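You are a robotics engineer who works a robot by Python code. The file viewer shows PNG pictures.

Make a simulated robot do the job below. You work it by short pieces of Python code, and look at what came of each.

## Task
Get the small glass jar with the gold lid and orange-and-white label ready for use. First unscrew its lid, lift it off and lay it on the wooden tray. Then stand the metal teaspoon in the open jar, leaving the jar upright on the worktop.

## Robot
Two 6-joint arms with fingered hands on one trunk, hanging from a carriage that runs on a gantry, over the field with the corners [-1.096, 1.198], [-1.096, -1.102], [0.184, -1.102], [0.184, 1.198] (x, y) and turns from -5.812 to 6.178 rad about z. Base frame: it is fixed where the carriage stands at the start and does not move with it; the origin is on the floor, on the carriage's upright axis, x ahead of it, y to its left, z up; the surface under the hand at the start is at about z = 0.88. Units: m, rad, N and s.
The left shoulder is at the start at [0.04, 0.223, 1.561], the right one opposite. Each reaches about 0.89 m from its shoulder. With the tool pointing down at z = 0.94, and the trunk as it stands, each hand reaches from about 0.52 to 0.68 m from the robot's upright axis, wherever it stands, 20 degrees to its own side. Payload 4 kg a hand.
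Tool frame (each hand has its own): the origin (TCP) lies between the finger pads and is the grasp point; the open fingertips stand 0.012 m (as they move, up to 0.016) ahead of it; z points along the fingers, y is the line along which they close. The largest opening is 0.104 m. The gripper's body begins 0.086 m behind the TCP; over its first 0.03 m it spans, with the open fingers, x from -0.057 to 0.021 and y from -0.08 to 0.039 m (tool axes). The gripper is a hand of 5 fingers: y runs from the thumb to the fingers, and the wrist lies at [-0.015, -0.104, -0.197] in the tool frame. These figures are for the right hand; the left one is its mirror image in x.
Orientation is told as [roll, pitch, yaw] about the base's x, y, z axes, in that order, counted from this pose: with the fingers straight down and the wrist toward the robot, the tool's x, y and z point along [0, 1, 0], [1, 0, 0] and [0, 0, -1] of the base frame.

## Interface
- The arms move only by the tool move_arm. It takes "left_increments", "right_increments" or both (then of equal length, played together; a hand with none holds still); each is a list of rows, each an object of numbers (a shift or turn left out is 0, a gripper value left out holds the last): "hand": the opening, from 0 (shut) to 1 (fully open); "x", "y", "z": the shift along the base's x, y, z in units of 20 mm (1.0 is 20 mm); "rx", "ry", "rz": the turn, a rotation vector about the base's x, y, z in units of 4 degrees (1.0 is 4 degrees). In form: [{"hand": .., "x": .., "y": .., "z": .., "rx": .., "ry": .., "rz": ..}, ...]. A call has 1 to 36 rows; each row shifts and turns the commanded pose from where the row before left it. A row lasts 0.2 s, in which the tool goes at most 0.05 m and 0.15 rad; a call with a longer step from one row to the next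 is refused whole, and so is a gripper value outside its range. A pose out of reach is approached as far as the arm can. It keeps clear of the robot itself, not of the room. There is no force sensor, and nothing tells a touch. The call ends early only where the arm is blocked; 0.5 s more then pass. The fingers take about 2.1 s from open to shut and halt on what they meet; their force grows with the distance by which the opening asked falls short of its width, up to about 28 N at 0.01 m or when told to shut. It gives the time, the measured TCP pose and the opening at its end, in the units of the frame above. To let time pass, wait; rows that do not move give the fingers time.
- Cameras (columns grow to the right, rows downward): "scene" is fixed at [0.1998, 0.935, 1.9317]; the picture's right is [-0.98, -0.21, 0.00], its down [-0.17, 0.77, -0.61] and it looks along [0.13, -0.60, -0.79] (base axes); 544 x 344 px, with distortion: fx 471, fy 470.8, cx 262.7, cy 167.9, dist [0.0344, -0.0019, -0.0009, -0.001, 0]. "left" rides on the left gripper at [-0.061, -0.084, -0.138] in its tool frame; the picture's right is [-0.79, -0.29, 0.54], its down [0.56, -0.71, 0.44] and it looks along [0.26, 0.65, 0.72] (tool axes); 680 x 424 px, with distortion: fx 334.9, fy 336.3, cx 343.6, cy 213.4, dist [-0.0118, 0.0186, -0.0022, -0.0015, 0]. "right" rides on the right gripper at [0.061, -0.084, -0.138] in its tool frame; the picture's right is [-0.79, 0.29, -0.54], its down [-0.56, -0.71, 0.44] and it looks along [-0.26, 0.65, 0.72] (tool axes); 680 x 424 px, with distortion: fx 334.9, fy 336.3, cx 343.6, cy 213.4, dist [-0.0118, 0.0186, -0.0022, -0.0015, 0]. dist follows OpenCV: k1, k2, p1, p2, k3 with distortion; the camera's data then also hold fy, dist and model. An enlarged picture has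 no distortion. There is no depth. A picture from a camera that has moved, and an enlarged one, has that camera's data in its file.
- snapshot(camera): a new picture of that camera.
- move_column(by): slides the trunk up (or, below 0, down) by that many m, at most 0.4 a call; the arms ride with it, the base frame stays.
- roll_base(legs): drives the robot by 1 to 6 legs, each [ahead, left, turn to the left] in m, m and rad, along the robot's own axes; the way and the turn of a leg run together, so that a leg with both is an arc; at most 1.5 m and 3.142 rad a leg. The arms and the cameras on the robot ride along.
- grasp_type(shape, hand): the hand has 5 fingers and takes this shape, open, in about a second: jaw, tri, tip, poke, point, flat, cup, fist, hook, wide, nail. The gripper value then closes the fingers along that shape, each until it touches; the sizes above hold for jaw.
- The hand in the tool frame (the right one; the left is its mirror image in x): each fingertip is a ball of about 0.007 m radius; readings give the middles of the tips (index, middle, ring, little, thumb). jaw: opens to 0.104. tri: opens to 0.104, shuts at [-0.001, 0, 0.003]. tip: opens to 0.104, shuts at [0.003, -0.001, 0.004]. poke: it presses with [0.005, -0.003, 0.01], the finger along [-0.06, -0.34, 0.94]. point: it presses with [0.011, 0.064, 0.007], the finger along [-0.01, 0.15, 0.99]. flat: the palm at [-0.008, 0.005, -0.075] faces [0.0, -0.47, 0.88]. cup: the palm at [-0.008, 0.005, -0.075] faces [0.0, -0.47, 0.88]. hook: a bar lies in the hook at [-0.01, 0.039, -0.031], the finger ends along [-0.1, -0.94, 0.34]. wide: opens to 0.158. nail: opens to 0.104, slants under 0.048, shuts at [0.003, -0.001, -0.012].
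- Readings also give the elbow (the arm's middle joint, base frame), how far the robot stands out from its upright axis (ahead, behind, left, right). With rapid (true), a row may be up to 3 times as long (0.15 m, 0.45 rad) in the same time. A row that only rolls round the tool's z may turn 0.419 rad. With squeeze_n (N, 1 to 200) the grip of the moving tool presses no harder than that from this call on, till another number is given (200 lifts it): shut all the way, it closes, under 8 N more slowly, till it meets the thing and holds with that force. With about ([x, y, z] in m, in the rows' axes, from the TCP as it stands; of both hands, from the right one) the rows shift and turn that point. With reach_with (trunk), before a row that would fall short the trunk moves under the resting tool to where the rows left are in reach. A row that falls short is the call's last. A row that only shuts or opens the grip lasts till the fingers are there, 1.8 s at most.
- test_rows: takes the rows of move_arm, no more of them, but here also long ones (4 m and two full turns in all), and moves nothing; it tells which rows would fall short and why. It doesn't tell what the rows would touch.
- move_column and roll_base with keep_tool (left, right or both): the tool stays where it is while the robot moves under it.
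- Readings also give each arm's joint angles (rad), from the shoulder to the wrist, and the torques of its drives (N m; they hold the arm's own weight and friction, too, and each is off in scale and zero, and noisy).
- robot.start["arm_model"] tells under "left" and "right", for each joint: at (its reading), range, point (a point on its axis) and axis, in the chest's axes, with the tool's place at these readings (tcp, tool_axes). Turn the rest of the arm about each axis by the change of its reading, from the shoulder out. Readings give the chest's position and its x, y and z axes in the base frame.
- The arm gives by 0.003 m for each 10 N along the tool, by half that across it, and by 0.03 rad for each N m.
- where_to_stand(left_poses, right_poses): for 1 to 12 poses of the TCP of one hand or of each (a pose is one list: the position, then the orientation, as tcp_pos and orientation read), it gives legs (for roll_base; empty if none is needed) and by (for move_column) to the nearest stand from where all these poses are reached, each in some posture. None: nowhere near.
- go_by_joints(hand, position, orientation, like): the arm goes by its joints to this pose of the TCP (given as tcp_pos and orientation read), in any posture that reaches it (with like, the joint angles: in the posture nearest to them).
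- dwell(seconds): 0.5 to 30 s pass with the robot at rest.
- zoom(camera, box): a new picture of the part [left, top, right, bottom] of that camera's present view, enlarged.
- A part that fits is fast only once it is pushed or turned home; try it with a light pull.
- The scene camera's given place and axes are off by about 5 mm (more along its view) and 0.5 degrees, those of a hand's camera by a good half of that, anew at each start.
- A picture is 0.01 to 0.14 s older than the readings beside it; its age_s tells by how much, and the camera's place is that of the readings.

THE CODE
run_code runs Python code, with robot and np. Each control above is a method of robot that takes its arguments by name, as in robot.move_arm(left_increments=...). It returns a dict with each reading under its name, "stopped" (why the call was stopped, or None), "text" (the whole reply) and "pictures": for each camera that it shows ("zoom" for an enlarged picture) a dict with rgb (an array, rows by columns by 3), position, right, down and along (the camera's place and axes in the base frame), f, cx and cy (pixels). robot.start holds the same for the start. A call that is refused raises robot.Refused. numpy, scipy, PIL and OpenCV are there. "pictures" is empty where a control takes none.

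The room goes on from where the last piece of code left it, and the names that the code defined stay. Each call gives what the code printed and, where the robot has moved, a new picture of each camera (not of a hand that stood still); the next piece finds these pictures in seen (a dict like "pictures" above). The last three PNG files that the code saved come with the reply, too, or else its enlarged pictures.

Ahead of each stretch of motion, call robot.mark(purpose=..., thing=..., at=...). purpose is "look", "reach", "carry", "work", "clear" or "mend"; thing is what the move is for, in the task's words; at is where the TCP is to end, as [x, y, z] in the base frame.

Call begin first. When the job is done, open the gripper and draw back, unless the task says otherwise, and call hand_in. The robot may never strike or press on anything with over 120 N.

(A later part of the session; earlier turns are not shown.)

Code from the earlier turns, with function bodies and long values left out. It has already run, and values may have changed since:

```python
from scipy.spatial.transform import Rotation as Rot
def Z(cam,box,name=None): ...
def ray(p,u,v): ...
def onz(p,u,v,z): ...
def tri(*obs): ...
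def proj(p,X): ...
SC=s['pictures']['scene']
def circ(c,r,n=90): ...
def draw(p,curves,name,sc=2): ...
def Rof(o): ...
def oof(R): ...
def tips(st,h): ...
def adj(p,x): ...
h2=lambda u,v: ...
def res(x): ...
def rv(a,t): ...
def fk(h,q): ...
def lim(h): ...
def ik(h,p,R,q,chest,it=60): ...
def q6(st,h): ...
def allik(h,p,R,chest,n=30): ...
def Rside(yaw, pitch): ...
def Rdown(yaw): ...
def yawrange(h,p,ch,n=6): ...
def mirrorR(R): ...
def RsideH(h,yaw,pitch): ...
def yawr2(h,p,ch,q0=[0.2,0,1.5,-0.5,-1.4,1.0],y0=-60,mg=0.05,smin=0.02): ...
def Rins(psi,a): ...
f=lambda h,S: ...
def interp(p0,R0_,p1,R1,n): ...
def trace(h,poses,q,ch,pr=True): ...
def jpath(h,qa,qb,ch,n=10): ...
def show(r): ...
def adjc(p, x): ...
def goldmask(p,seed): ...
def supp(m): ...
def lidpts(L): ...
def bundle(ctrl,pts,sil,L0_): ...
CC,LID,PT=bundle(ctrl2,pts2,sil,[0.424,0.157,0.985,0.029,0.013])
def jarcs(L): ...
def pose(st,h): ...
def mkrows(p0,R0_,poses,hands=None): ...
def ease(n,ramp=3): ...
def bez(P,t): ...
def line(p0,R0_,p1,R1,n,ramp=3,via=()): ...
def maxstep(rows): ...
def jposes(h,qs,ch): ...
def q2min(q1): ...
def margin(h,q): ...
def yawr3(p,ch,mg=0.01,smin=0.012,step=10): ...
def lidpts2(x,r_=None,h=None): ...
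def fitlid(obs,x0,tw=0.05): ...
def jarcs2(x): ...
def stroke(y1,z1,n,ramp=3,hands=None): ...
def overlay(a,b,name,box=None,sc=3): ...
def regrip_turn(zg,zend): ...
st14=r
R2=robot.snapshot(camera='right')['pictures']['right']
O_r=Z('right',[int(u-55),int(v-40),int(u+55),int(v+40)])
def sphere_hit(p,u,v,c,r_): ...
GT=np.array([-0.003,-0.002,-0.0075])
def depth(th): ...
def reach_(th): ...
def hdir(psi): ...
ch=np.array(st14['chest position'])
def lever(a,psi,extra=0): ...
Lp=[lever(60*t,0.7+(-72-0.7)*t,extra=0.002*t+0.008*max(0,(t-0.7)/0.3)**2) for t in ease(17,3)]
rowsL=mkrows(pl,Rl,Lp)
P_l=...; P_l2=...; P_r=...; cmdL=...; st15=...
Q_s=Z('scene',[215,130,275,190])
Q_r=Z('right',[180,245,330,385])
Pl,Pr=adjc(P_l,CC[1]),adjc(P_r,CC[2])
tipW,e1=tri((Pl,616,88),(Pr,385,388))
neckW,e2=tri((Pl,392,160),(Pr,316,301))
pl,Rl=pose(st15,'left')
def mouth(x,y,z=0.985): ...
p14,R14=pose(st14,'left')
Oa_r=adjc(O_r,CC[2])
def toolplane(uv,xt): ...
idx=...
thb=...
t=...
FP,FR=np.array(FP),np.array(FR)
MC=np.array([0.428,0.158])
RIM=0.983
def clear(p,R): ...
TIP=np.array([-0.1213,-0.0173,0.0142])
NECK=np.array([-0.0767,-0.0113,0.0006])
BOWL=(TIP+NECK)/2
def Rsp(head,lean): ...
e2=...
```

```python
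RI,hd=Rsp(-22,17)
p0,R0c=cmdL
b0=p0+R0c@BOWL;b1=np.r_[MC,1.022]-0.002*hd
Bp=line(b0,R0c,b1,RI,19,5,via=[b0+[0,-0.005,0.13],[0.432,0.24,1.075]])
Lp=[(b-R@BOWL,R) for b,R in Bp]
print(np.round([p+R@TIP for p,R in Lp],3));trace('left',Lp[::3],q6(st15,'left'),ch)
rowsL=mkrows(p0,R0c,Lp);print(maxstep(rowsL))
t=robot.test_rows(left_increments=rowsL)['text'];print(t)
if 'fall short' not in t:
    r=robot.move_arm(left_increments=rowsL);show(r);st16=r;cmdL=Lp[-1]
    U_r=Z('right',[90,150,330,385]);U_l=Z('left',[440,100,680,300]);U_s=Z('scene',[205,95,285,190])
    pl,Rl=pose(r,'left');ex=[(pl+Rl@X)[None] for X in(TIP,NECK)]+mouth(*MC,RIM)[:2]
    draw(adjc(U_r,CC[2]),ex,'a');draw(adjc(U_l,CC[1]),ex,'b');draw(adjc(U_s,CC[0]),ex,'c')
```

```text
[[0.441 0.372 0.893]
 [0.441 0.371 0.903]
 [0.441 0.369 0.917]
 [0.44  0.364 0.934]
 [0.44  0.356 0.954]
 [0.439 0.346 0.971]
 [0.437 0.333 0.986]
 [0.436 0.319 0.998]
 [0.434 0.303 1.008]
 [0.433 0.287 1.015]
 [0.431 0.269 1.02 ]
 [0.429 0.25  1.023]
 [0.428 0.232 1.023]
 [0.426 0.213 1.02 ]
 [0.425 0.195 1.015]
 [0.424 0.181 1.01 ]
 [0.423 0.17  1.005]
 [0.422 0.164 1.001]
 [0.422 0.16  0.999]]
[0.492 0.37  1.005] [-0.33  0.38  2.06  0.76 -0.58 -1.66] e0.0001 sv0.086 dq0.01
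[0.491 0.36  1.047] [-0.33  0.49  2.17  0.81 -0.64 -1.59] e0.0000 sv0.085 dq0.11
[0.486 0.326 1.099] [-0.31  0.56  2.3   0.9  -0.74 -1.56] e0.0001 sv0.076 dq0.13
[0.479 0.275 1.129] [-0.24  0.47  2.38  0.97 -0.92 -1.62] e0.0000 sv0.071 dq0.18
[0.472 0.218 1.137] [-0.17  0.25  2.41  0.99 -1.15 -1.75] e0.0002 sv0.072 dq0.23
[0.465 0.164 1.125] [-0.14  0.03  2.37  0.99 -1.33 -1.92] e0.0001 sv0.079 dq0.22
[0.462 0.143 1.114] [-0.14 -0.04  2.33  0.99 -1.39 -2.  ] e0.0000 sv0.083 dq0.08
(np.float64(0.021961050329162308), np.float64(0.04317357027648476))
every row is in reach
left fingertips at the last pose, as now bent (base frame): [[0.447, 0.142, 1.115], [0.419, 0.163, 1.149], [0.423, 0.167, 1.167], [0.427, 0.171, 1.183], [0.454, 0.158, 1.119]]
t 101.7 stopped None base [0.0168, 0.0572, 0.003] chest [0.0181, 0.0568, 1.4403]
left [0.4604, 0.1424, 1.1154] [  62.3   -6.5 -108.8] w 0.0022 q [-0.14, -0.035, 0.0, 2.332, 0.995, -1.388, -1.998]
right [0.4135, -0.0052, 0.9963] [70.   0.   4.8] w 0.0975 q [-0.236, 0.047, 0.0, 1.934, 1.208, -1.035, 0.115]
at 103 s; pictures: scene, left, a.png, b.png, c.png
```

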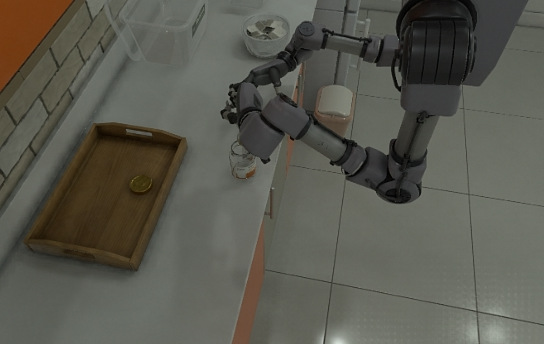

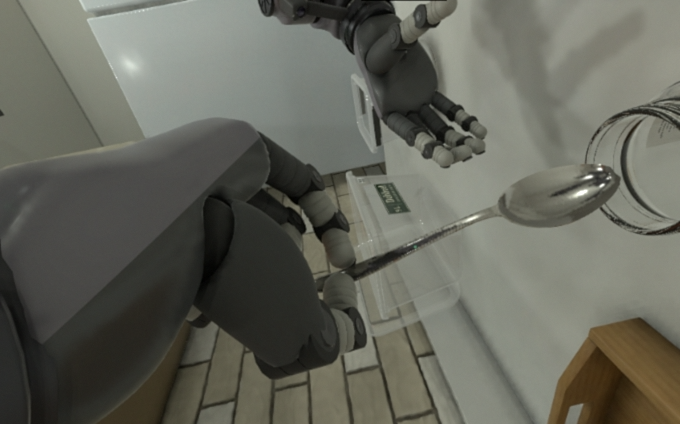

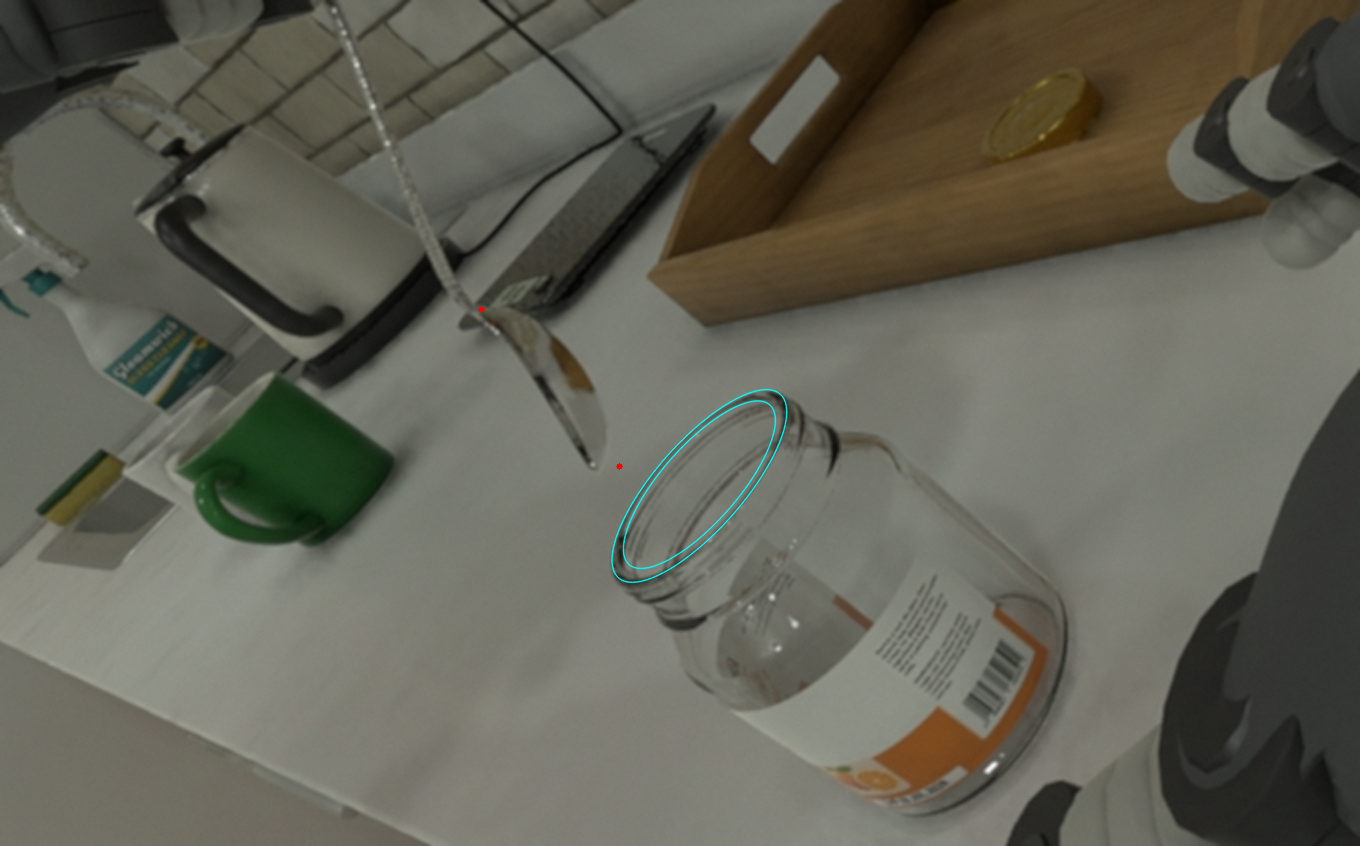

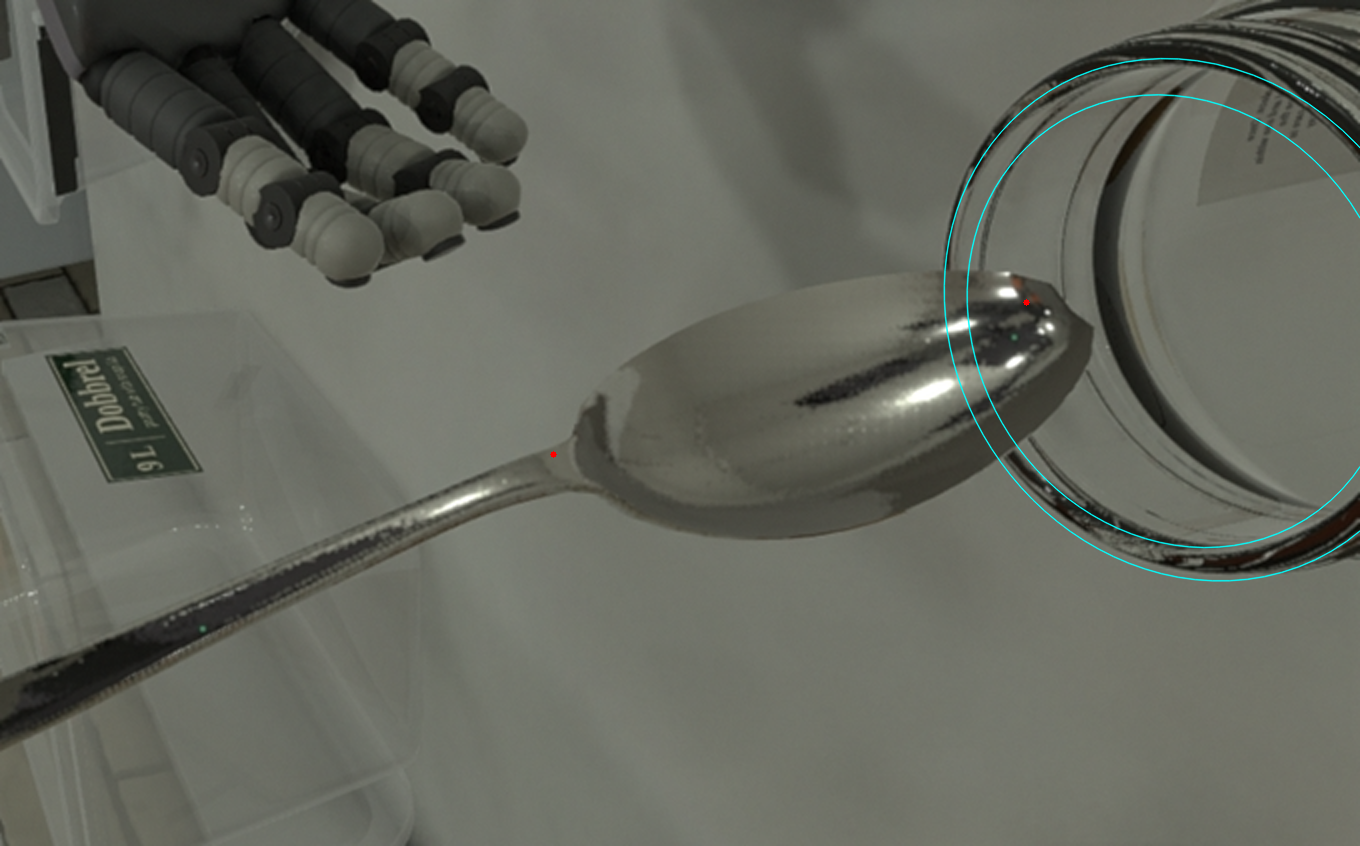

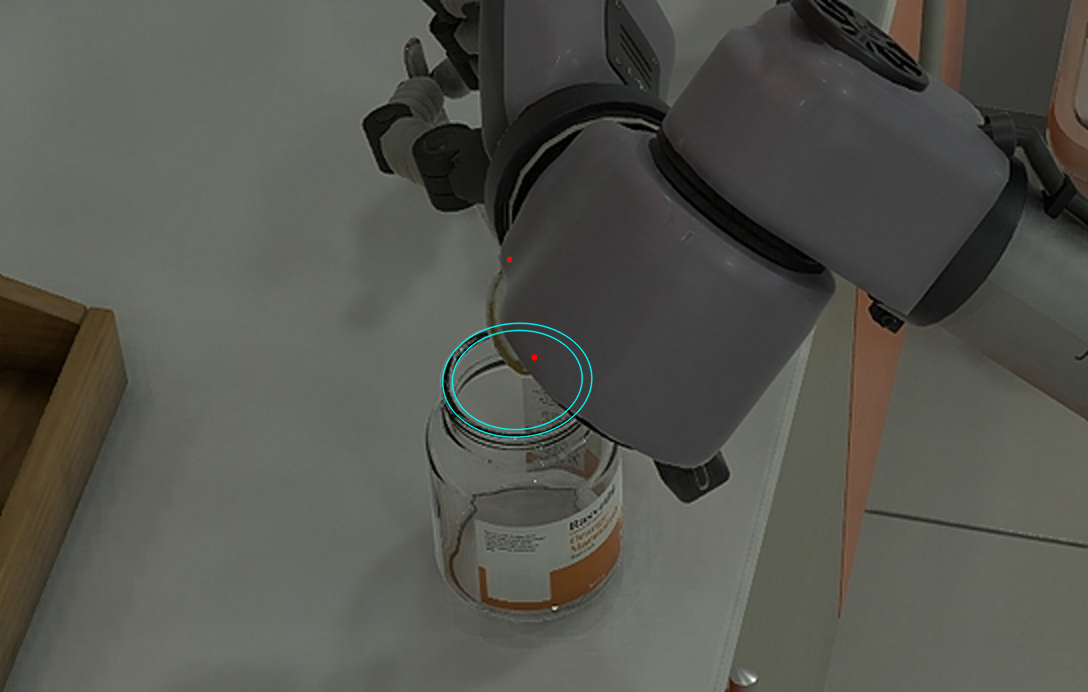

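```python
Ul,Ur=adjc(U_l,CC[1]),adjc(U_r,CC[2])
tipW,e1=tri((Ul,*h2(1072,306)),(Ur,*h2(594,468)));neckW,e2=tri((Ul,*h2(560,463)),(Ur,*h2(478,314)));print(tipW,e1,neckW,e2)
pl,Rl=pose(st16,'left');G=pl+Rl@GT;print(G,np.linalg.norm(tipW-G),'lean',np.degrees(np.arccos((G-tipW)[2]/np.linalg.norm(tipW-G))),(G-tipW))
p0,R0c=cmdL
TIP2=Rl.T@(tipW-pl);NECK2=Rl.T@(neckW-pl);print(TIP2,NECK2)
# small turn that restores an 17 deg lean in the heading plane
TIP,NECK=TIP2,NECK2;BOWL=(TIP+NECK)/2+[0,0,0.002]
RI,hd=Rsp(-22,16.5);print('turn',np.degrees(Rot.from_matrix(RI@R0c.T).magnitude()))
MC=np.array([0.4275,0.1575])
b0=p0+R0c@BOWL;tE=np.r_[MC,0.889]-0.018*hd;bE=tE-RI@TIP+RI@BOWL
Bp=line(b0,R0c,bE,RI,13,3,via=[np.r_[MC,1.0],np.r_[MC,0.96]])
Lp=[(b-R@BOWL,R) for b,R in Bp]
for p,R in Lp:
    t_,n_,g_=p+R@TIP,p+R@NECK,p+R@GT
    x=n_+(g_-n_)*(RIM-n_[2])/(g_[2]-n_[2]) if n_[2]<RIM else p+R@BOWL
    print('tip',np.round(t_-np.r_[MC,0],3),'at rim',np.round(x[:2]-MC,3),'clear %.3f'%clear(p,R))
rowsL=mkrows(p0,R0c,Lp);print(maxstep(rowsL));print(robot.test_rows(left_increments=rowsL)['text'])
```

```text
[0.4182 0.167  1.002 ] [0.0005640340154195551, 0.0005640340154193753] [0.4281 0.1589 1.0462] [0.0004785855953722887, 0.00047858559537223026]
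[0.4535 0.147  1.116 ] 0.12100888303968395 lean 19.576796226404536 [ 0.0353 -0.02    0.114 ]
[-0.1211 -0.0224  0.0094] [-0.0771 -0.013  -0.0001]
turn 3.680895889357132
tip [-0.007  0.009  0.999] at rim [-0.001  0.004] clear 0.121
tip [-0.007  0.008  0.994] at rim [-0.001  0.004] clear 0.117
tip [-0.007  0.007  0.987] at rim [-0.001  0.003] clear 0.110
tip [-0.007  0.006  0.979] at rim [-0.001  0.002] clear 0.101
tip [-0.007  0.006  0.97 ] at rim [-0.001  0.001] clear 0.093
tip [-0.007  0.005  0.96 ] at rim [-0.001  0.001] clear 0.083
tip [-0.008  0.005  0.95 ] at rim [-0.002  0.001] clear 0.073
tip [-0.009  0.005  0.939] at rim [-0.003  0.001] clear 0.062
tip [-0.01   0.005  0.927] at rim [ 0.002 -0.002] clear 0.050
tip [-0.012  0.005  0.915] at rim [ 0.005 -0.003] clear 0.038
tip [-0.014  0.006  0.902] at rim [ 0.006 -0.004] clear 0.025
tip [-0.016  0.006  0.893] at rim [ 0.008 -0.004] clear 0.016
tip [-0.017  0.007  0.889] at rim [ 0.008 -0.004] clear 0.012
(np.float64(0.012845223681976116), np.float64(0.005839991188752953))
every row is in reach
left fingertips at the last pose, as now bent (base frame): [[0.434, 0.145, 1.005], [0.406, 0.168, 1.037], [0.408, 0.174, 1.055], [0.412, 0.178, 1.071], [0.441, 0.162, 1.009]]
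at 105 s; pictures: scene
```

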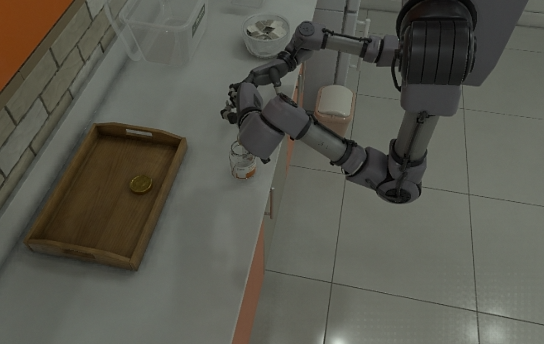

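```python
r=robot.move_arm(left_increments=rowsL);show(r);st17=r;cmdL=Lp[-1];print(r['left_fingertips'])
V_r=Z('right',[150,220,330,390]);V_l=Z('left',[300,110,660,340]);V_l2=Z('left',[300,240,400,305])
pl,Rl=pose(r,'left');ex=[(pl+Rl@X)[None] for X in(TIP,NECK)]+[circ([*MC,0.879],0.033)]
draw(adjc(V_r,CC[2]),ex,'a');draw(adjc(V_l,CC[1]),ex,'b');overlay(P_l2,V_l2,'c',None,1)
```

```text
t 110.0 stopped None base [0.0168, 0.0572, 0.003] chest [0.018, 0.0567, 1.4403]
left [0.4457, 0.1474, 1.0041] [  65.1   -8.7 -108.1] w 0.0023 q [-0.26, 0.042, 0.0, 2.059, 1.215, -1.119, -2.358]
right [0.4135, -0.0053, 0.9962] [70.   0.   4.8] w 0.0975 q [-0.236, 0.047, 0.0, 1.934, 1.206, -1.035, 0.115]
[[-0.0057, 0.0061, -0.0119], [0.0101, -0.0033, -0.0567], [0.0273, -0.0061, -0.0641], [0.0437, -0.0086, -0.0686], [-0.0002, -0.0118, -0.0134]]
at 111 s; pictures: scene, left, a.png, b.png, c.png
```

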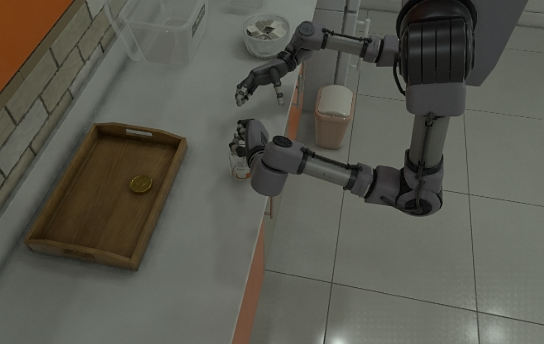

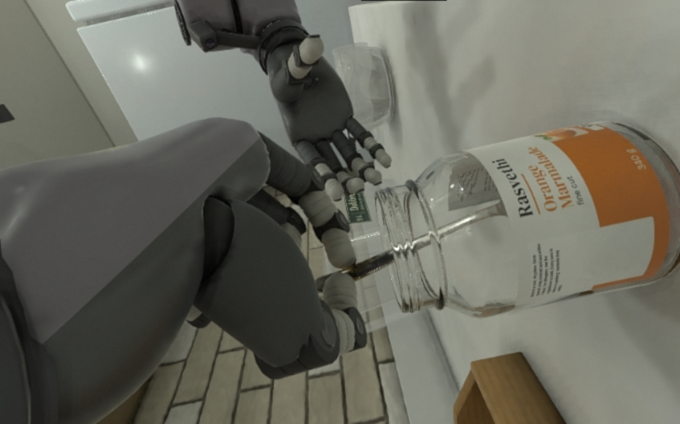

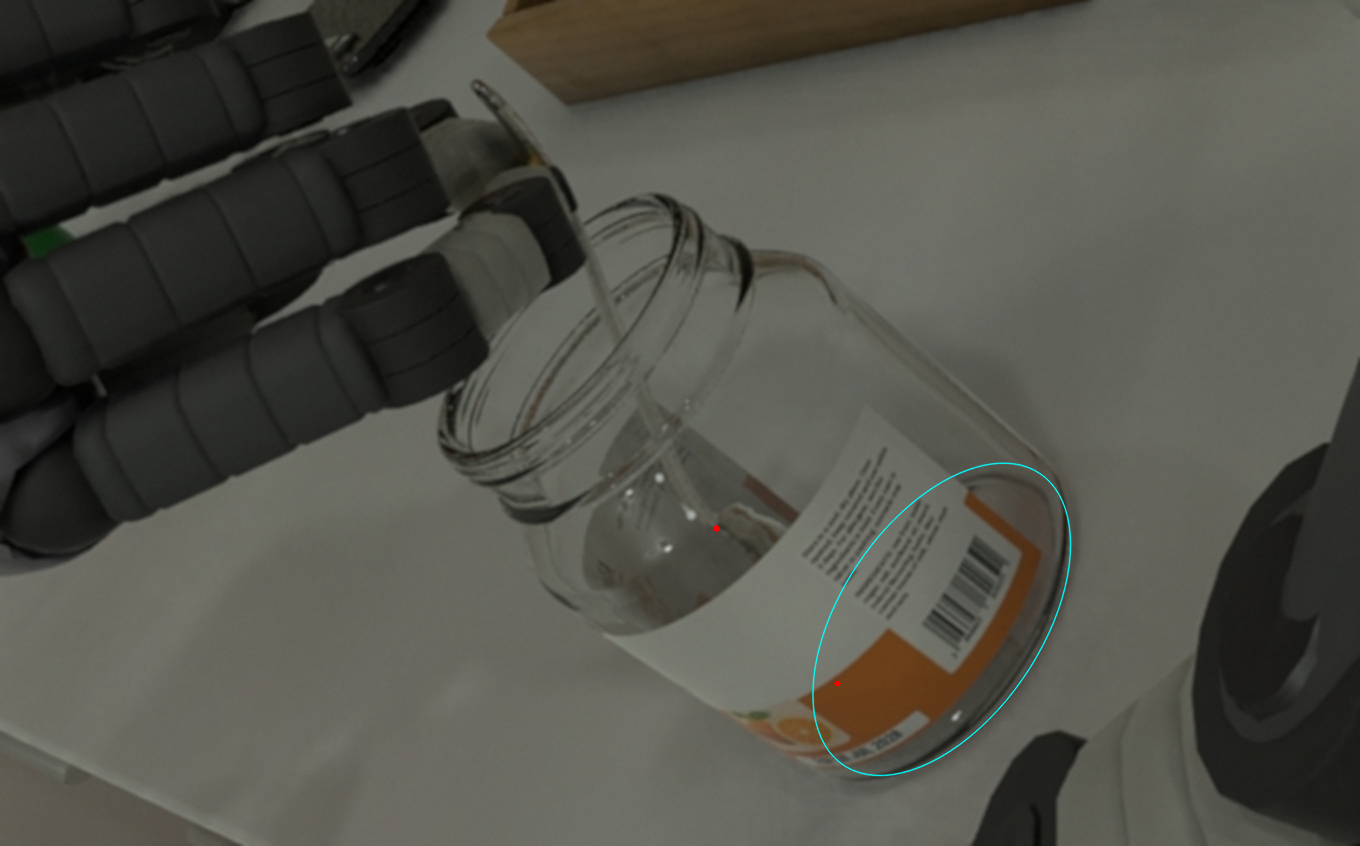

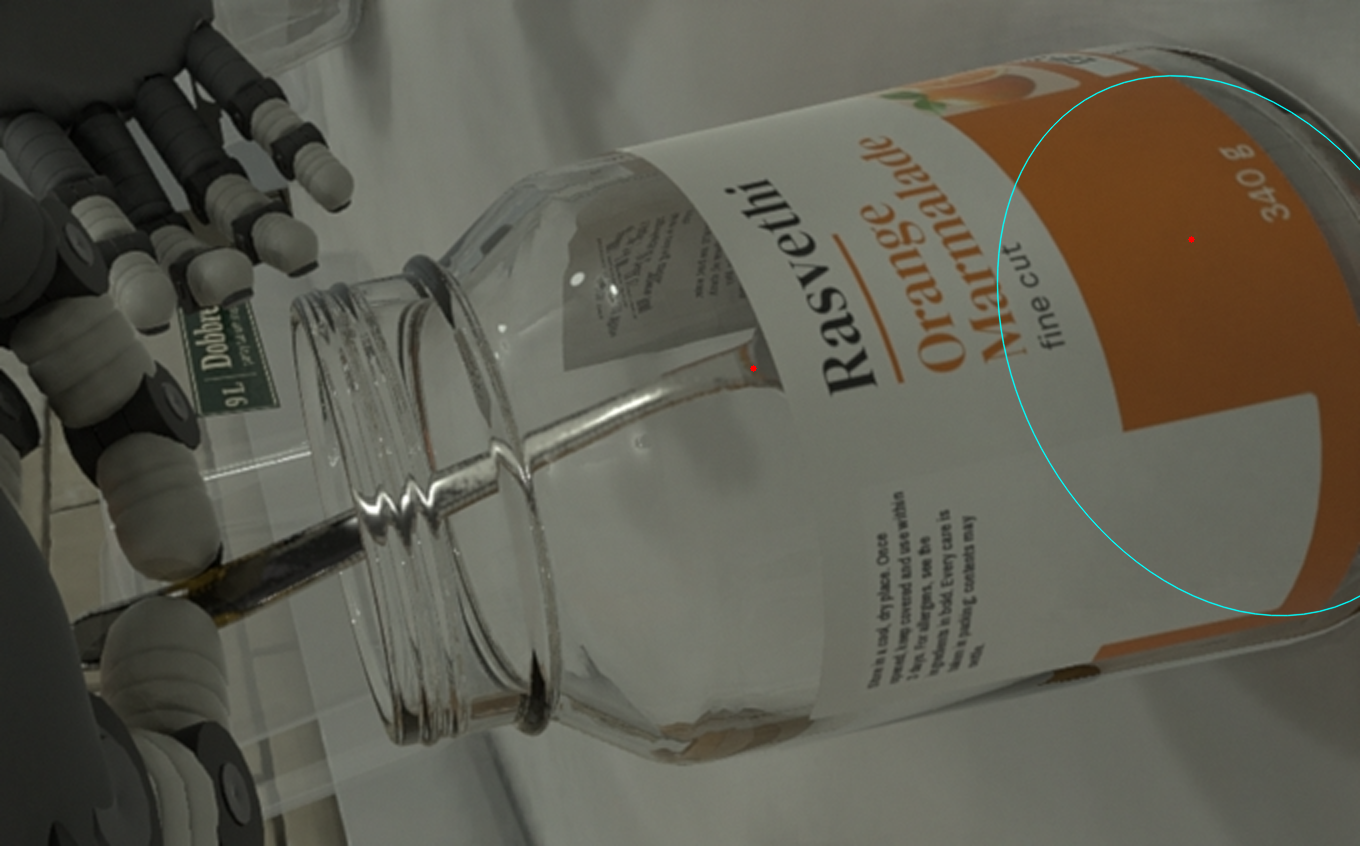

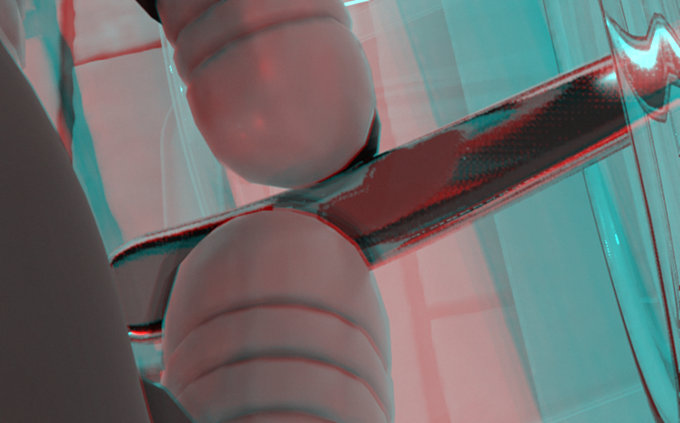

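```python
p0,R0c=cmdL
tipNow=p0+R0c@TIP
RF,_=Rsp(-22,19);pF=tipNow+[0,0,-0.005]-RF@TIP;print(pF,clear(pF,RF))
Lp=line(p0,R0c,pF,RF,3,1)
r=robot.move_arm(left_increments=mkrows(p0,R0c,Lp));show(r);cmdL=Lp[-1]
W_l2=Z('left',[300,240,400,305]);overlay(V_l2,W_l2,'a',None,1)
W_r=Z('right',[150,220,330,390]);overlay(V_r,W_r,'b',None,2)
```

```text
[0.4544 0.1451 0.9979] 0.006182131134882569
t 114.1 stopped None base [0.0168, 0.0572, 0.003] chest [0.0181, 0.0567, 1.4403]
left [0.4531, 0.144, 0.9985] [  62.6   -9.  -107.7] w 0.0023 q [-0.232, 0.017, 0.0, 2.039, 1.164, -1.152, -2.314]
right [0.4135, -0.0054, 0.9963] [70.   0.   4.8] w 0.0975 q [-0.236, 0.047, 0.0, 1.934, 1.206, -1.035, 0.115]
at 115 s; pictures: scene, left, a.png, b.png
```

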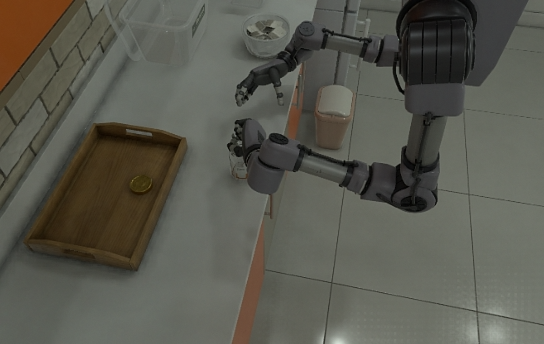

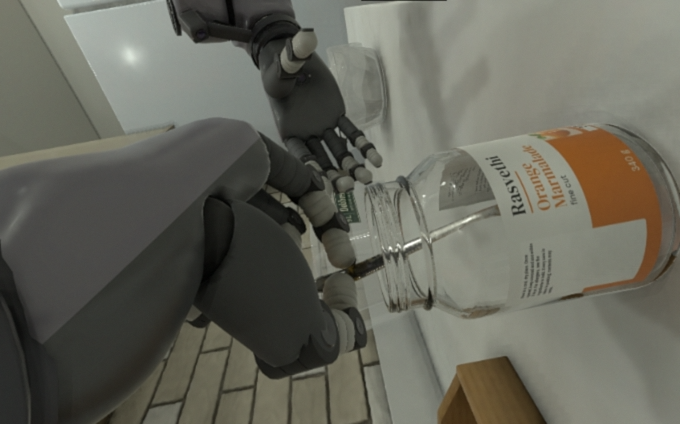

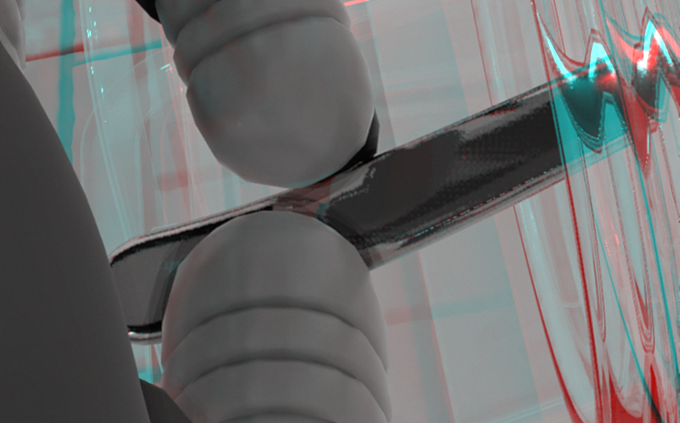

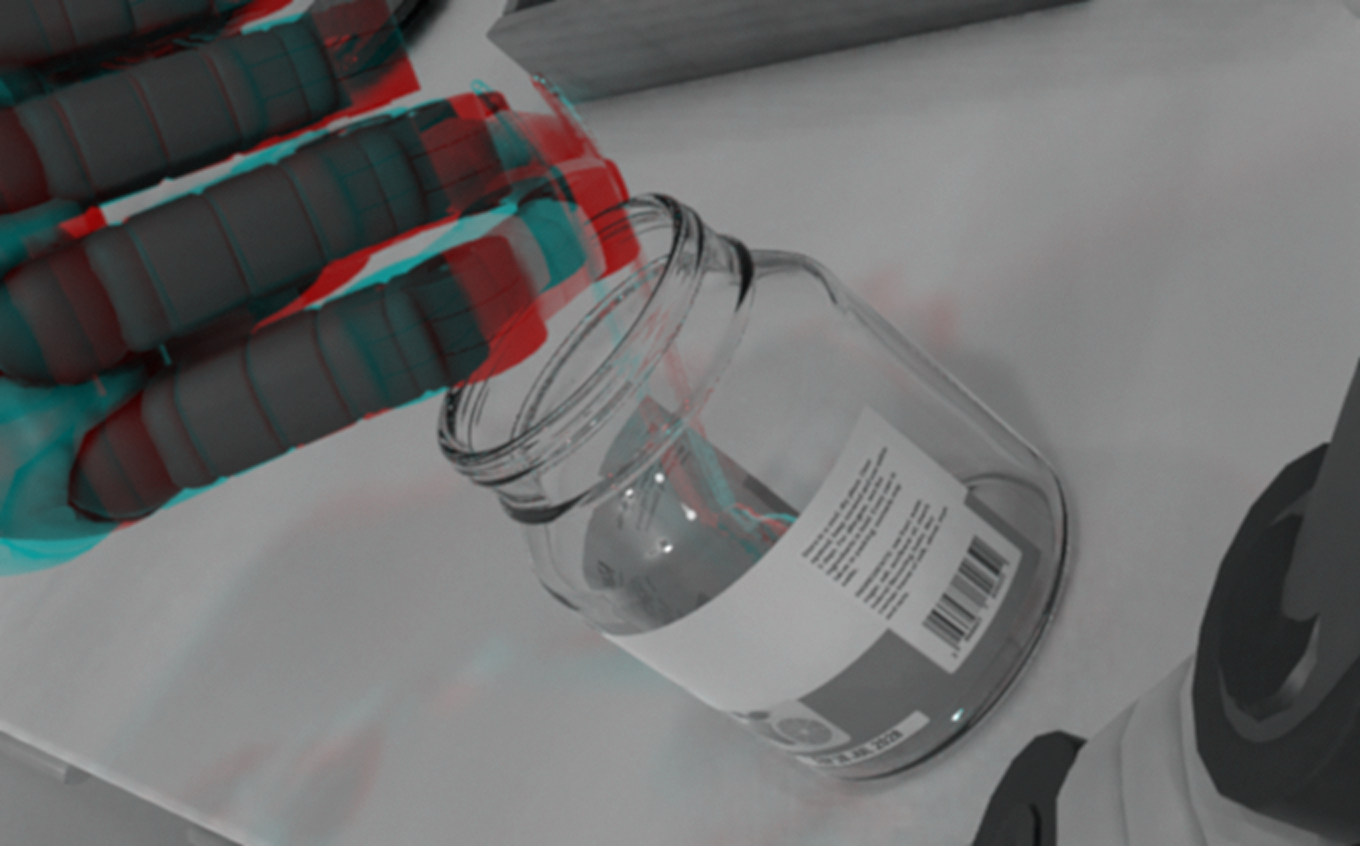

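```python
p0,R0c=cmdL
pE=np.array([0.385,0.265,1.09])
Lp=line(p0,R0c,pE,R0c,10,3,via=[p0-0.025*hd+[0,0,0.04],p0-0.05*hd+[0,0.02,0.08]])
print([round(float(clear(p,R)),3) for p,R in Lp])
rowsL=[{'hand':0.25},{},{}]+mkrows(p0,R0c,Lp,[None]*4+[1.0]+[None]*5)
t=robot.test_rows(left_increments=rowsL)['text'];print(t,maxstep(rowsL))
if 'fall short' not in t:
    robot.mark(purpose='clear',thing='metal teaspoon',at=pE.tolist())
    r=robot.move_arm(left_increments=rowsL);show(r)
    X_r=Z('right',[150,220,330,390],'a');X_s=Z('scene',[20,100,290,290],'b');X_s2=Z('scene',[210,115,280,190],'c')
```

```text
[0.011, 0.02, 0.035, 0.051, 0.064, 0.077, 0.091, 0.108, 0.12, 0.127]
every row is in reach
left fingertips at the last pose, as now bent (base frame): [[0.369, 0.264, 1.091], [0.342, 0.286, 1.125], [0.345, 0.291, 1.142], [0.35, 0.295, 1.158], [0.377, 0.281, 1.094]] (np.float64(0.02639630061656368), np.float64(0.0))
t 121.5 stopped None base [0.0168, 0.0572, 0.003] chest [0.0181, 0.0567, 1.4403]
left [0.3833, 0.265, 1.0892] [  62.5   -8.8 -107.5] w 0.095 q [-0.567, 1.021, 0.0, 2.361, 1.859, -0.445, -2.267]
right [0.4136, -0.0054, 0.9962] [70.   0.   4.8] w 0.0975 q [-0.236, 0.047, 0.0, 1.934, 1.208, -1.035, 0.115]
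at 123 s; pictures: scene, left, a.png, b.png, c.png
```

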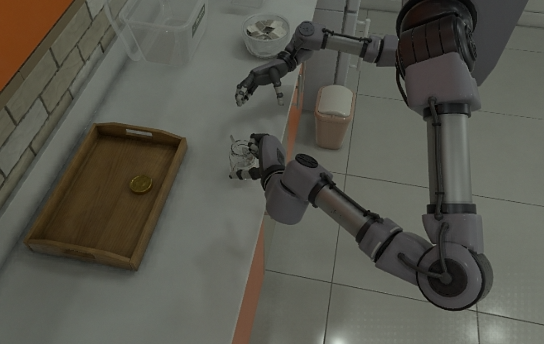

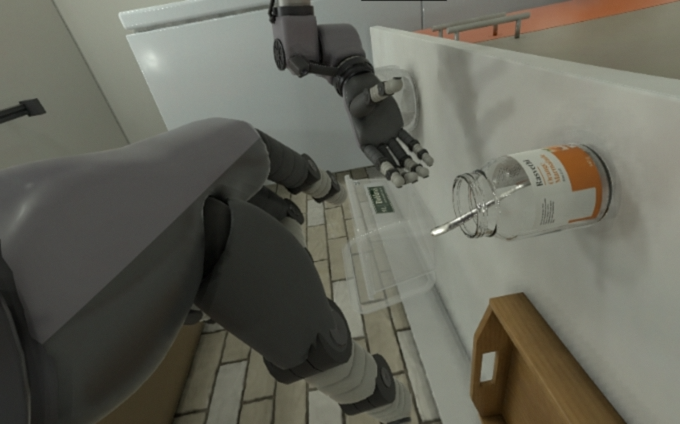

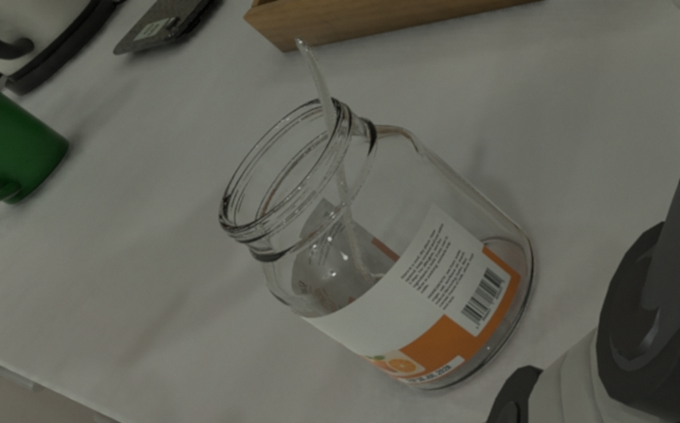

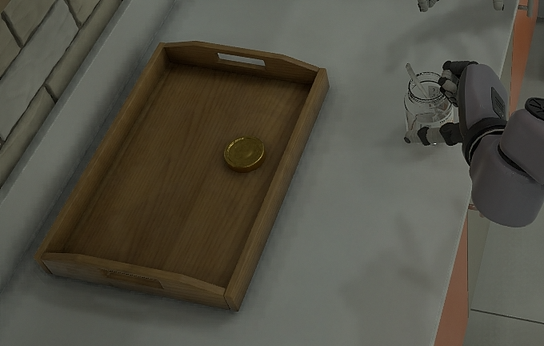

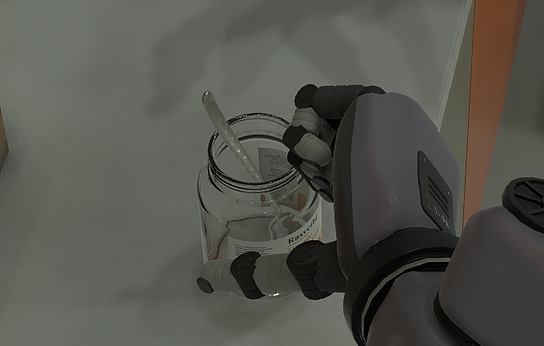

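```python
Y_r=Z('right',[150,220,330,390]);overlay(X_r,Y_r,'a',None,1)
SE=robot.snapshot(camera='scene')['pictures']['scene'];overlay(SC,SE,'b',(0,0,380,344),3)
for h in('left','right'): print(h,np.round(np.linalg.norm(tips(r,h)-np.r_[MC,0.98],axis=1),3))
```

```text
left [0.134 0.203 0.219 0.232 0.192]
right [0.159 0.165 0.174 0.201 0.183]
at 126 s; pictures: a.png, b.png
```

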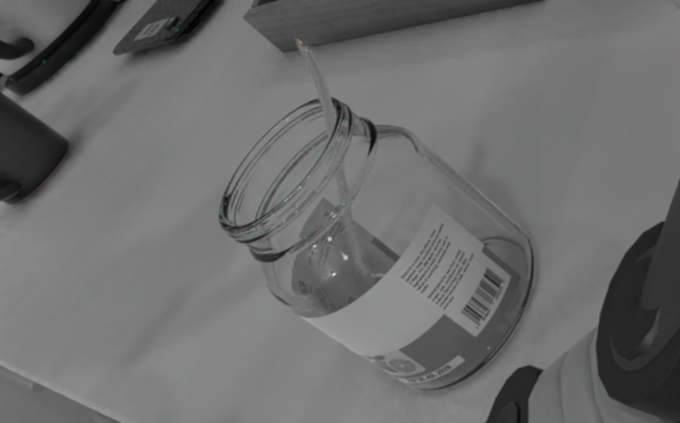

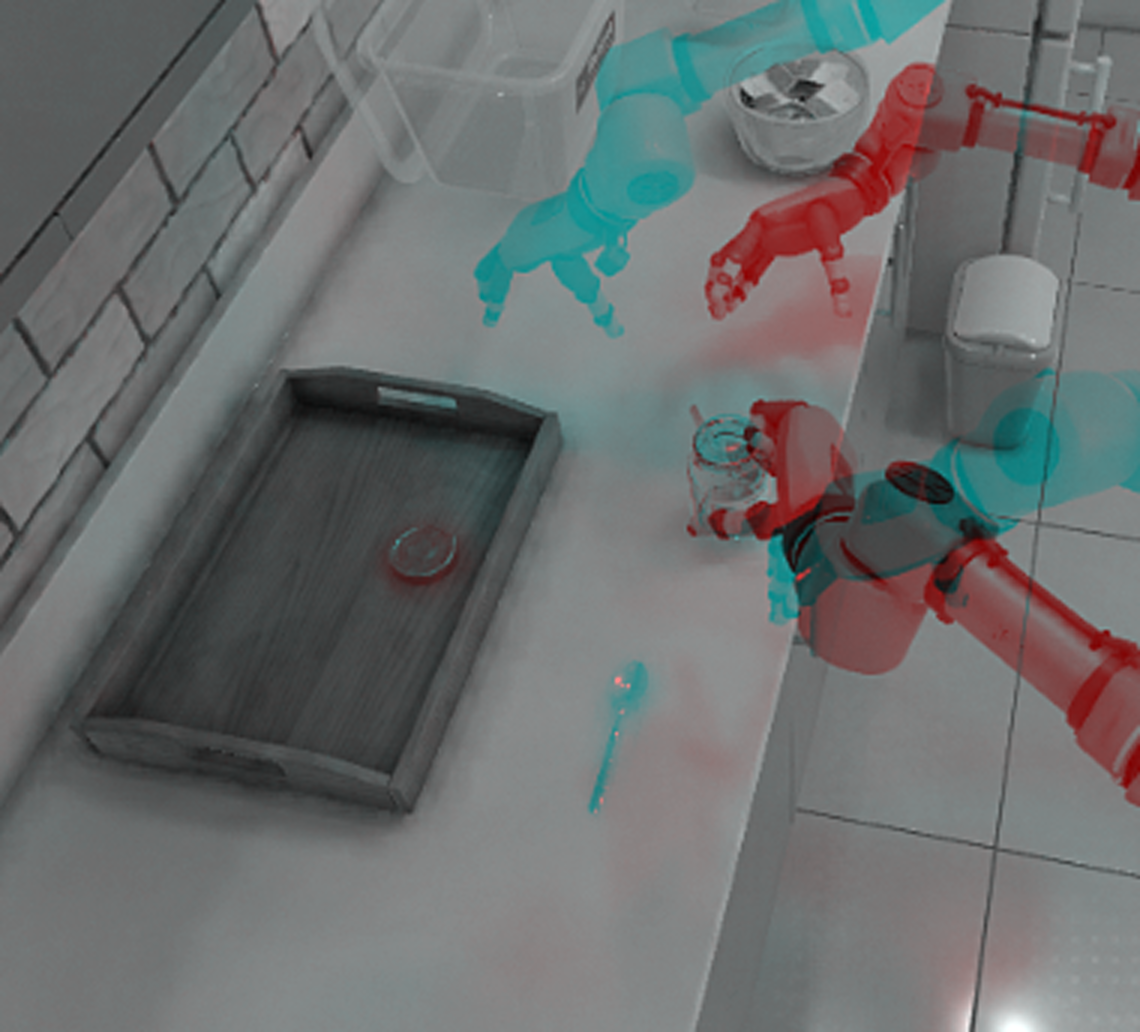

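Request:
hand_in()

```text
Handed in.
```

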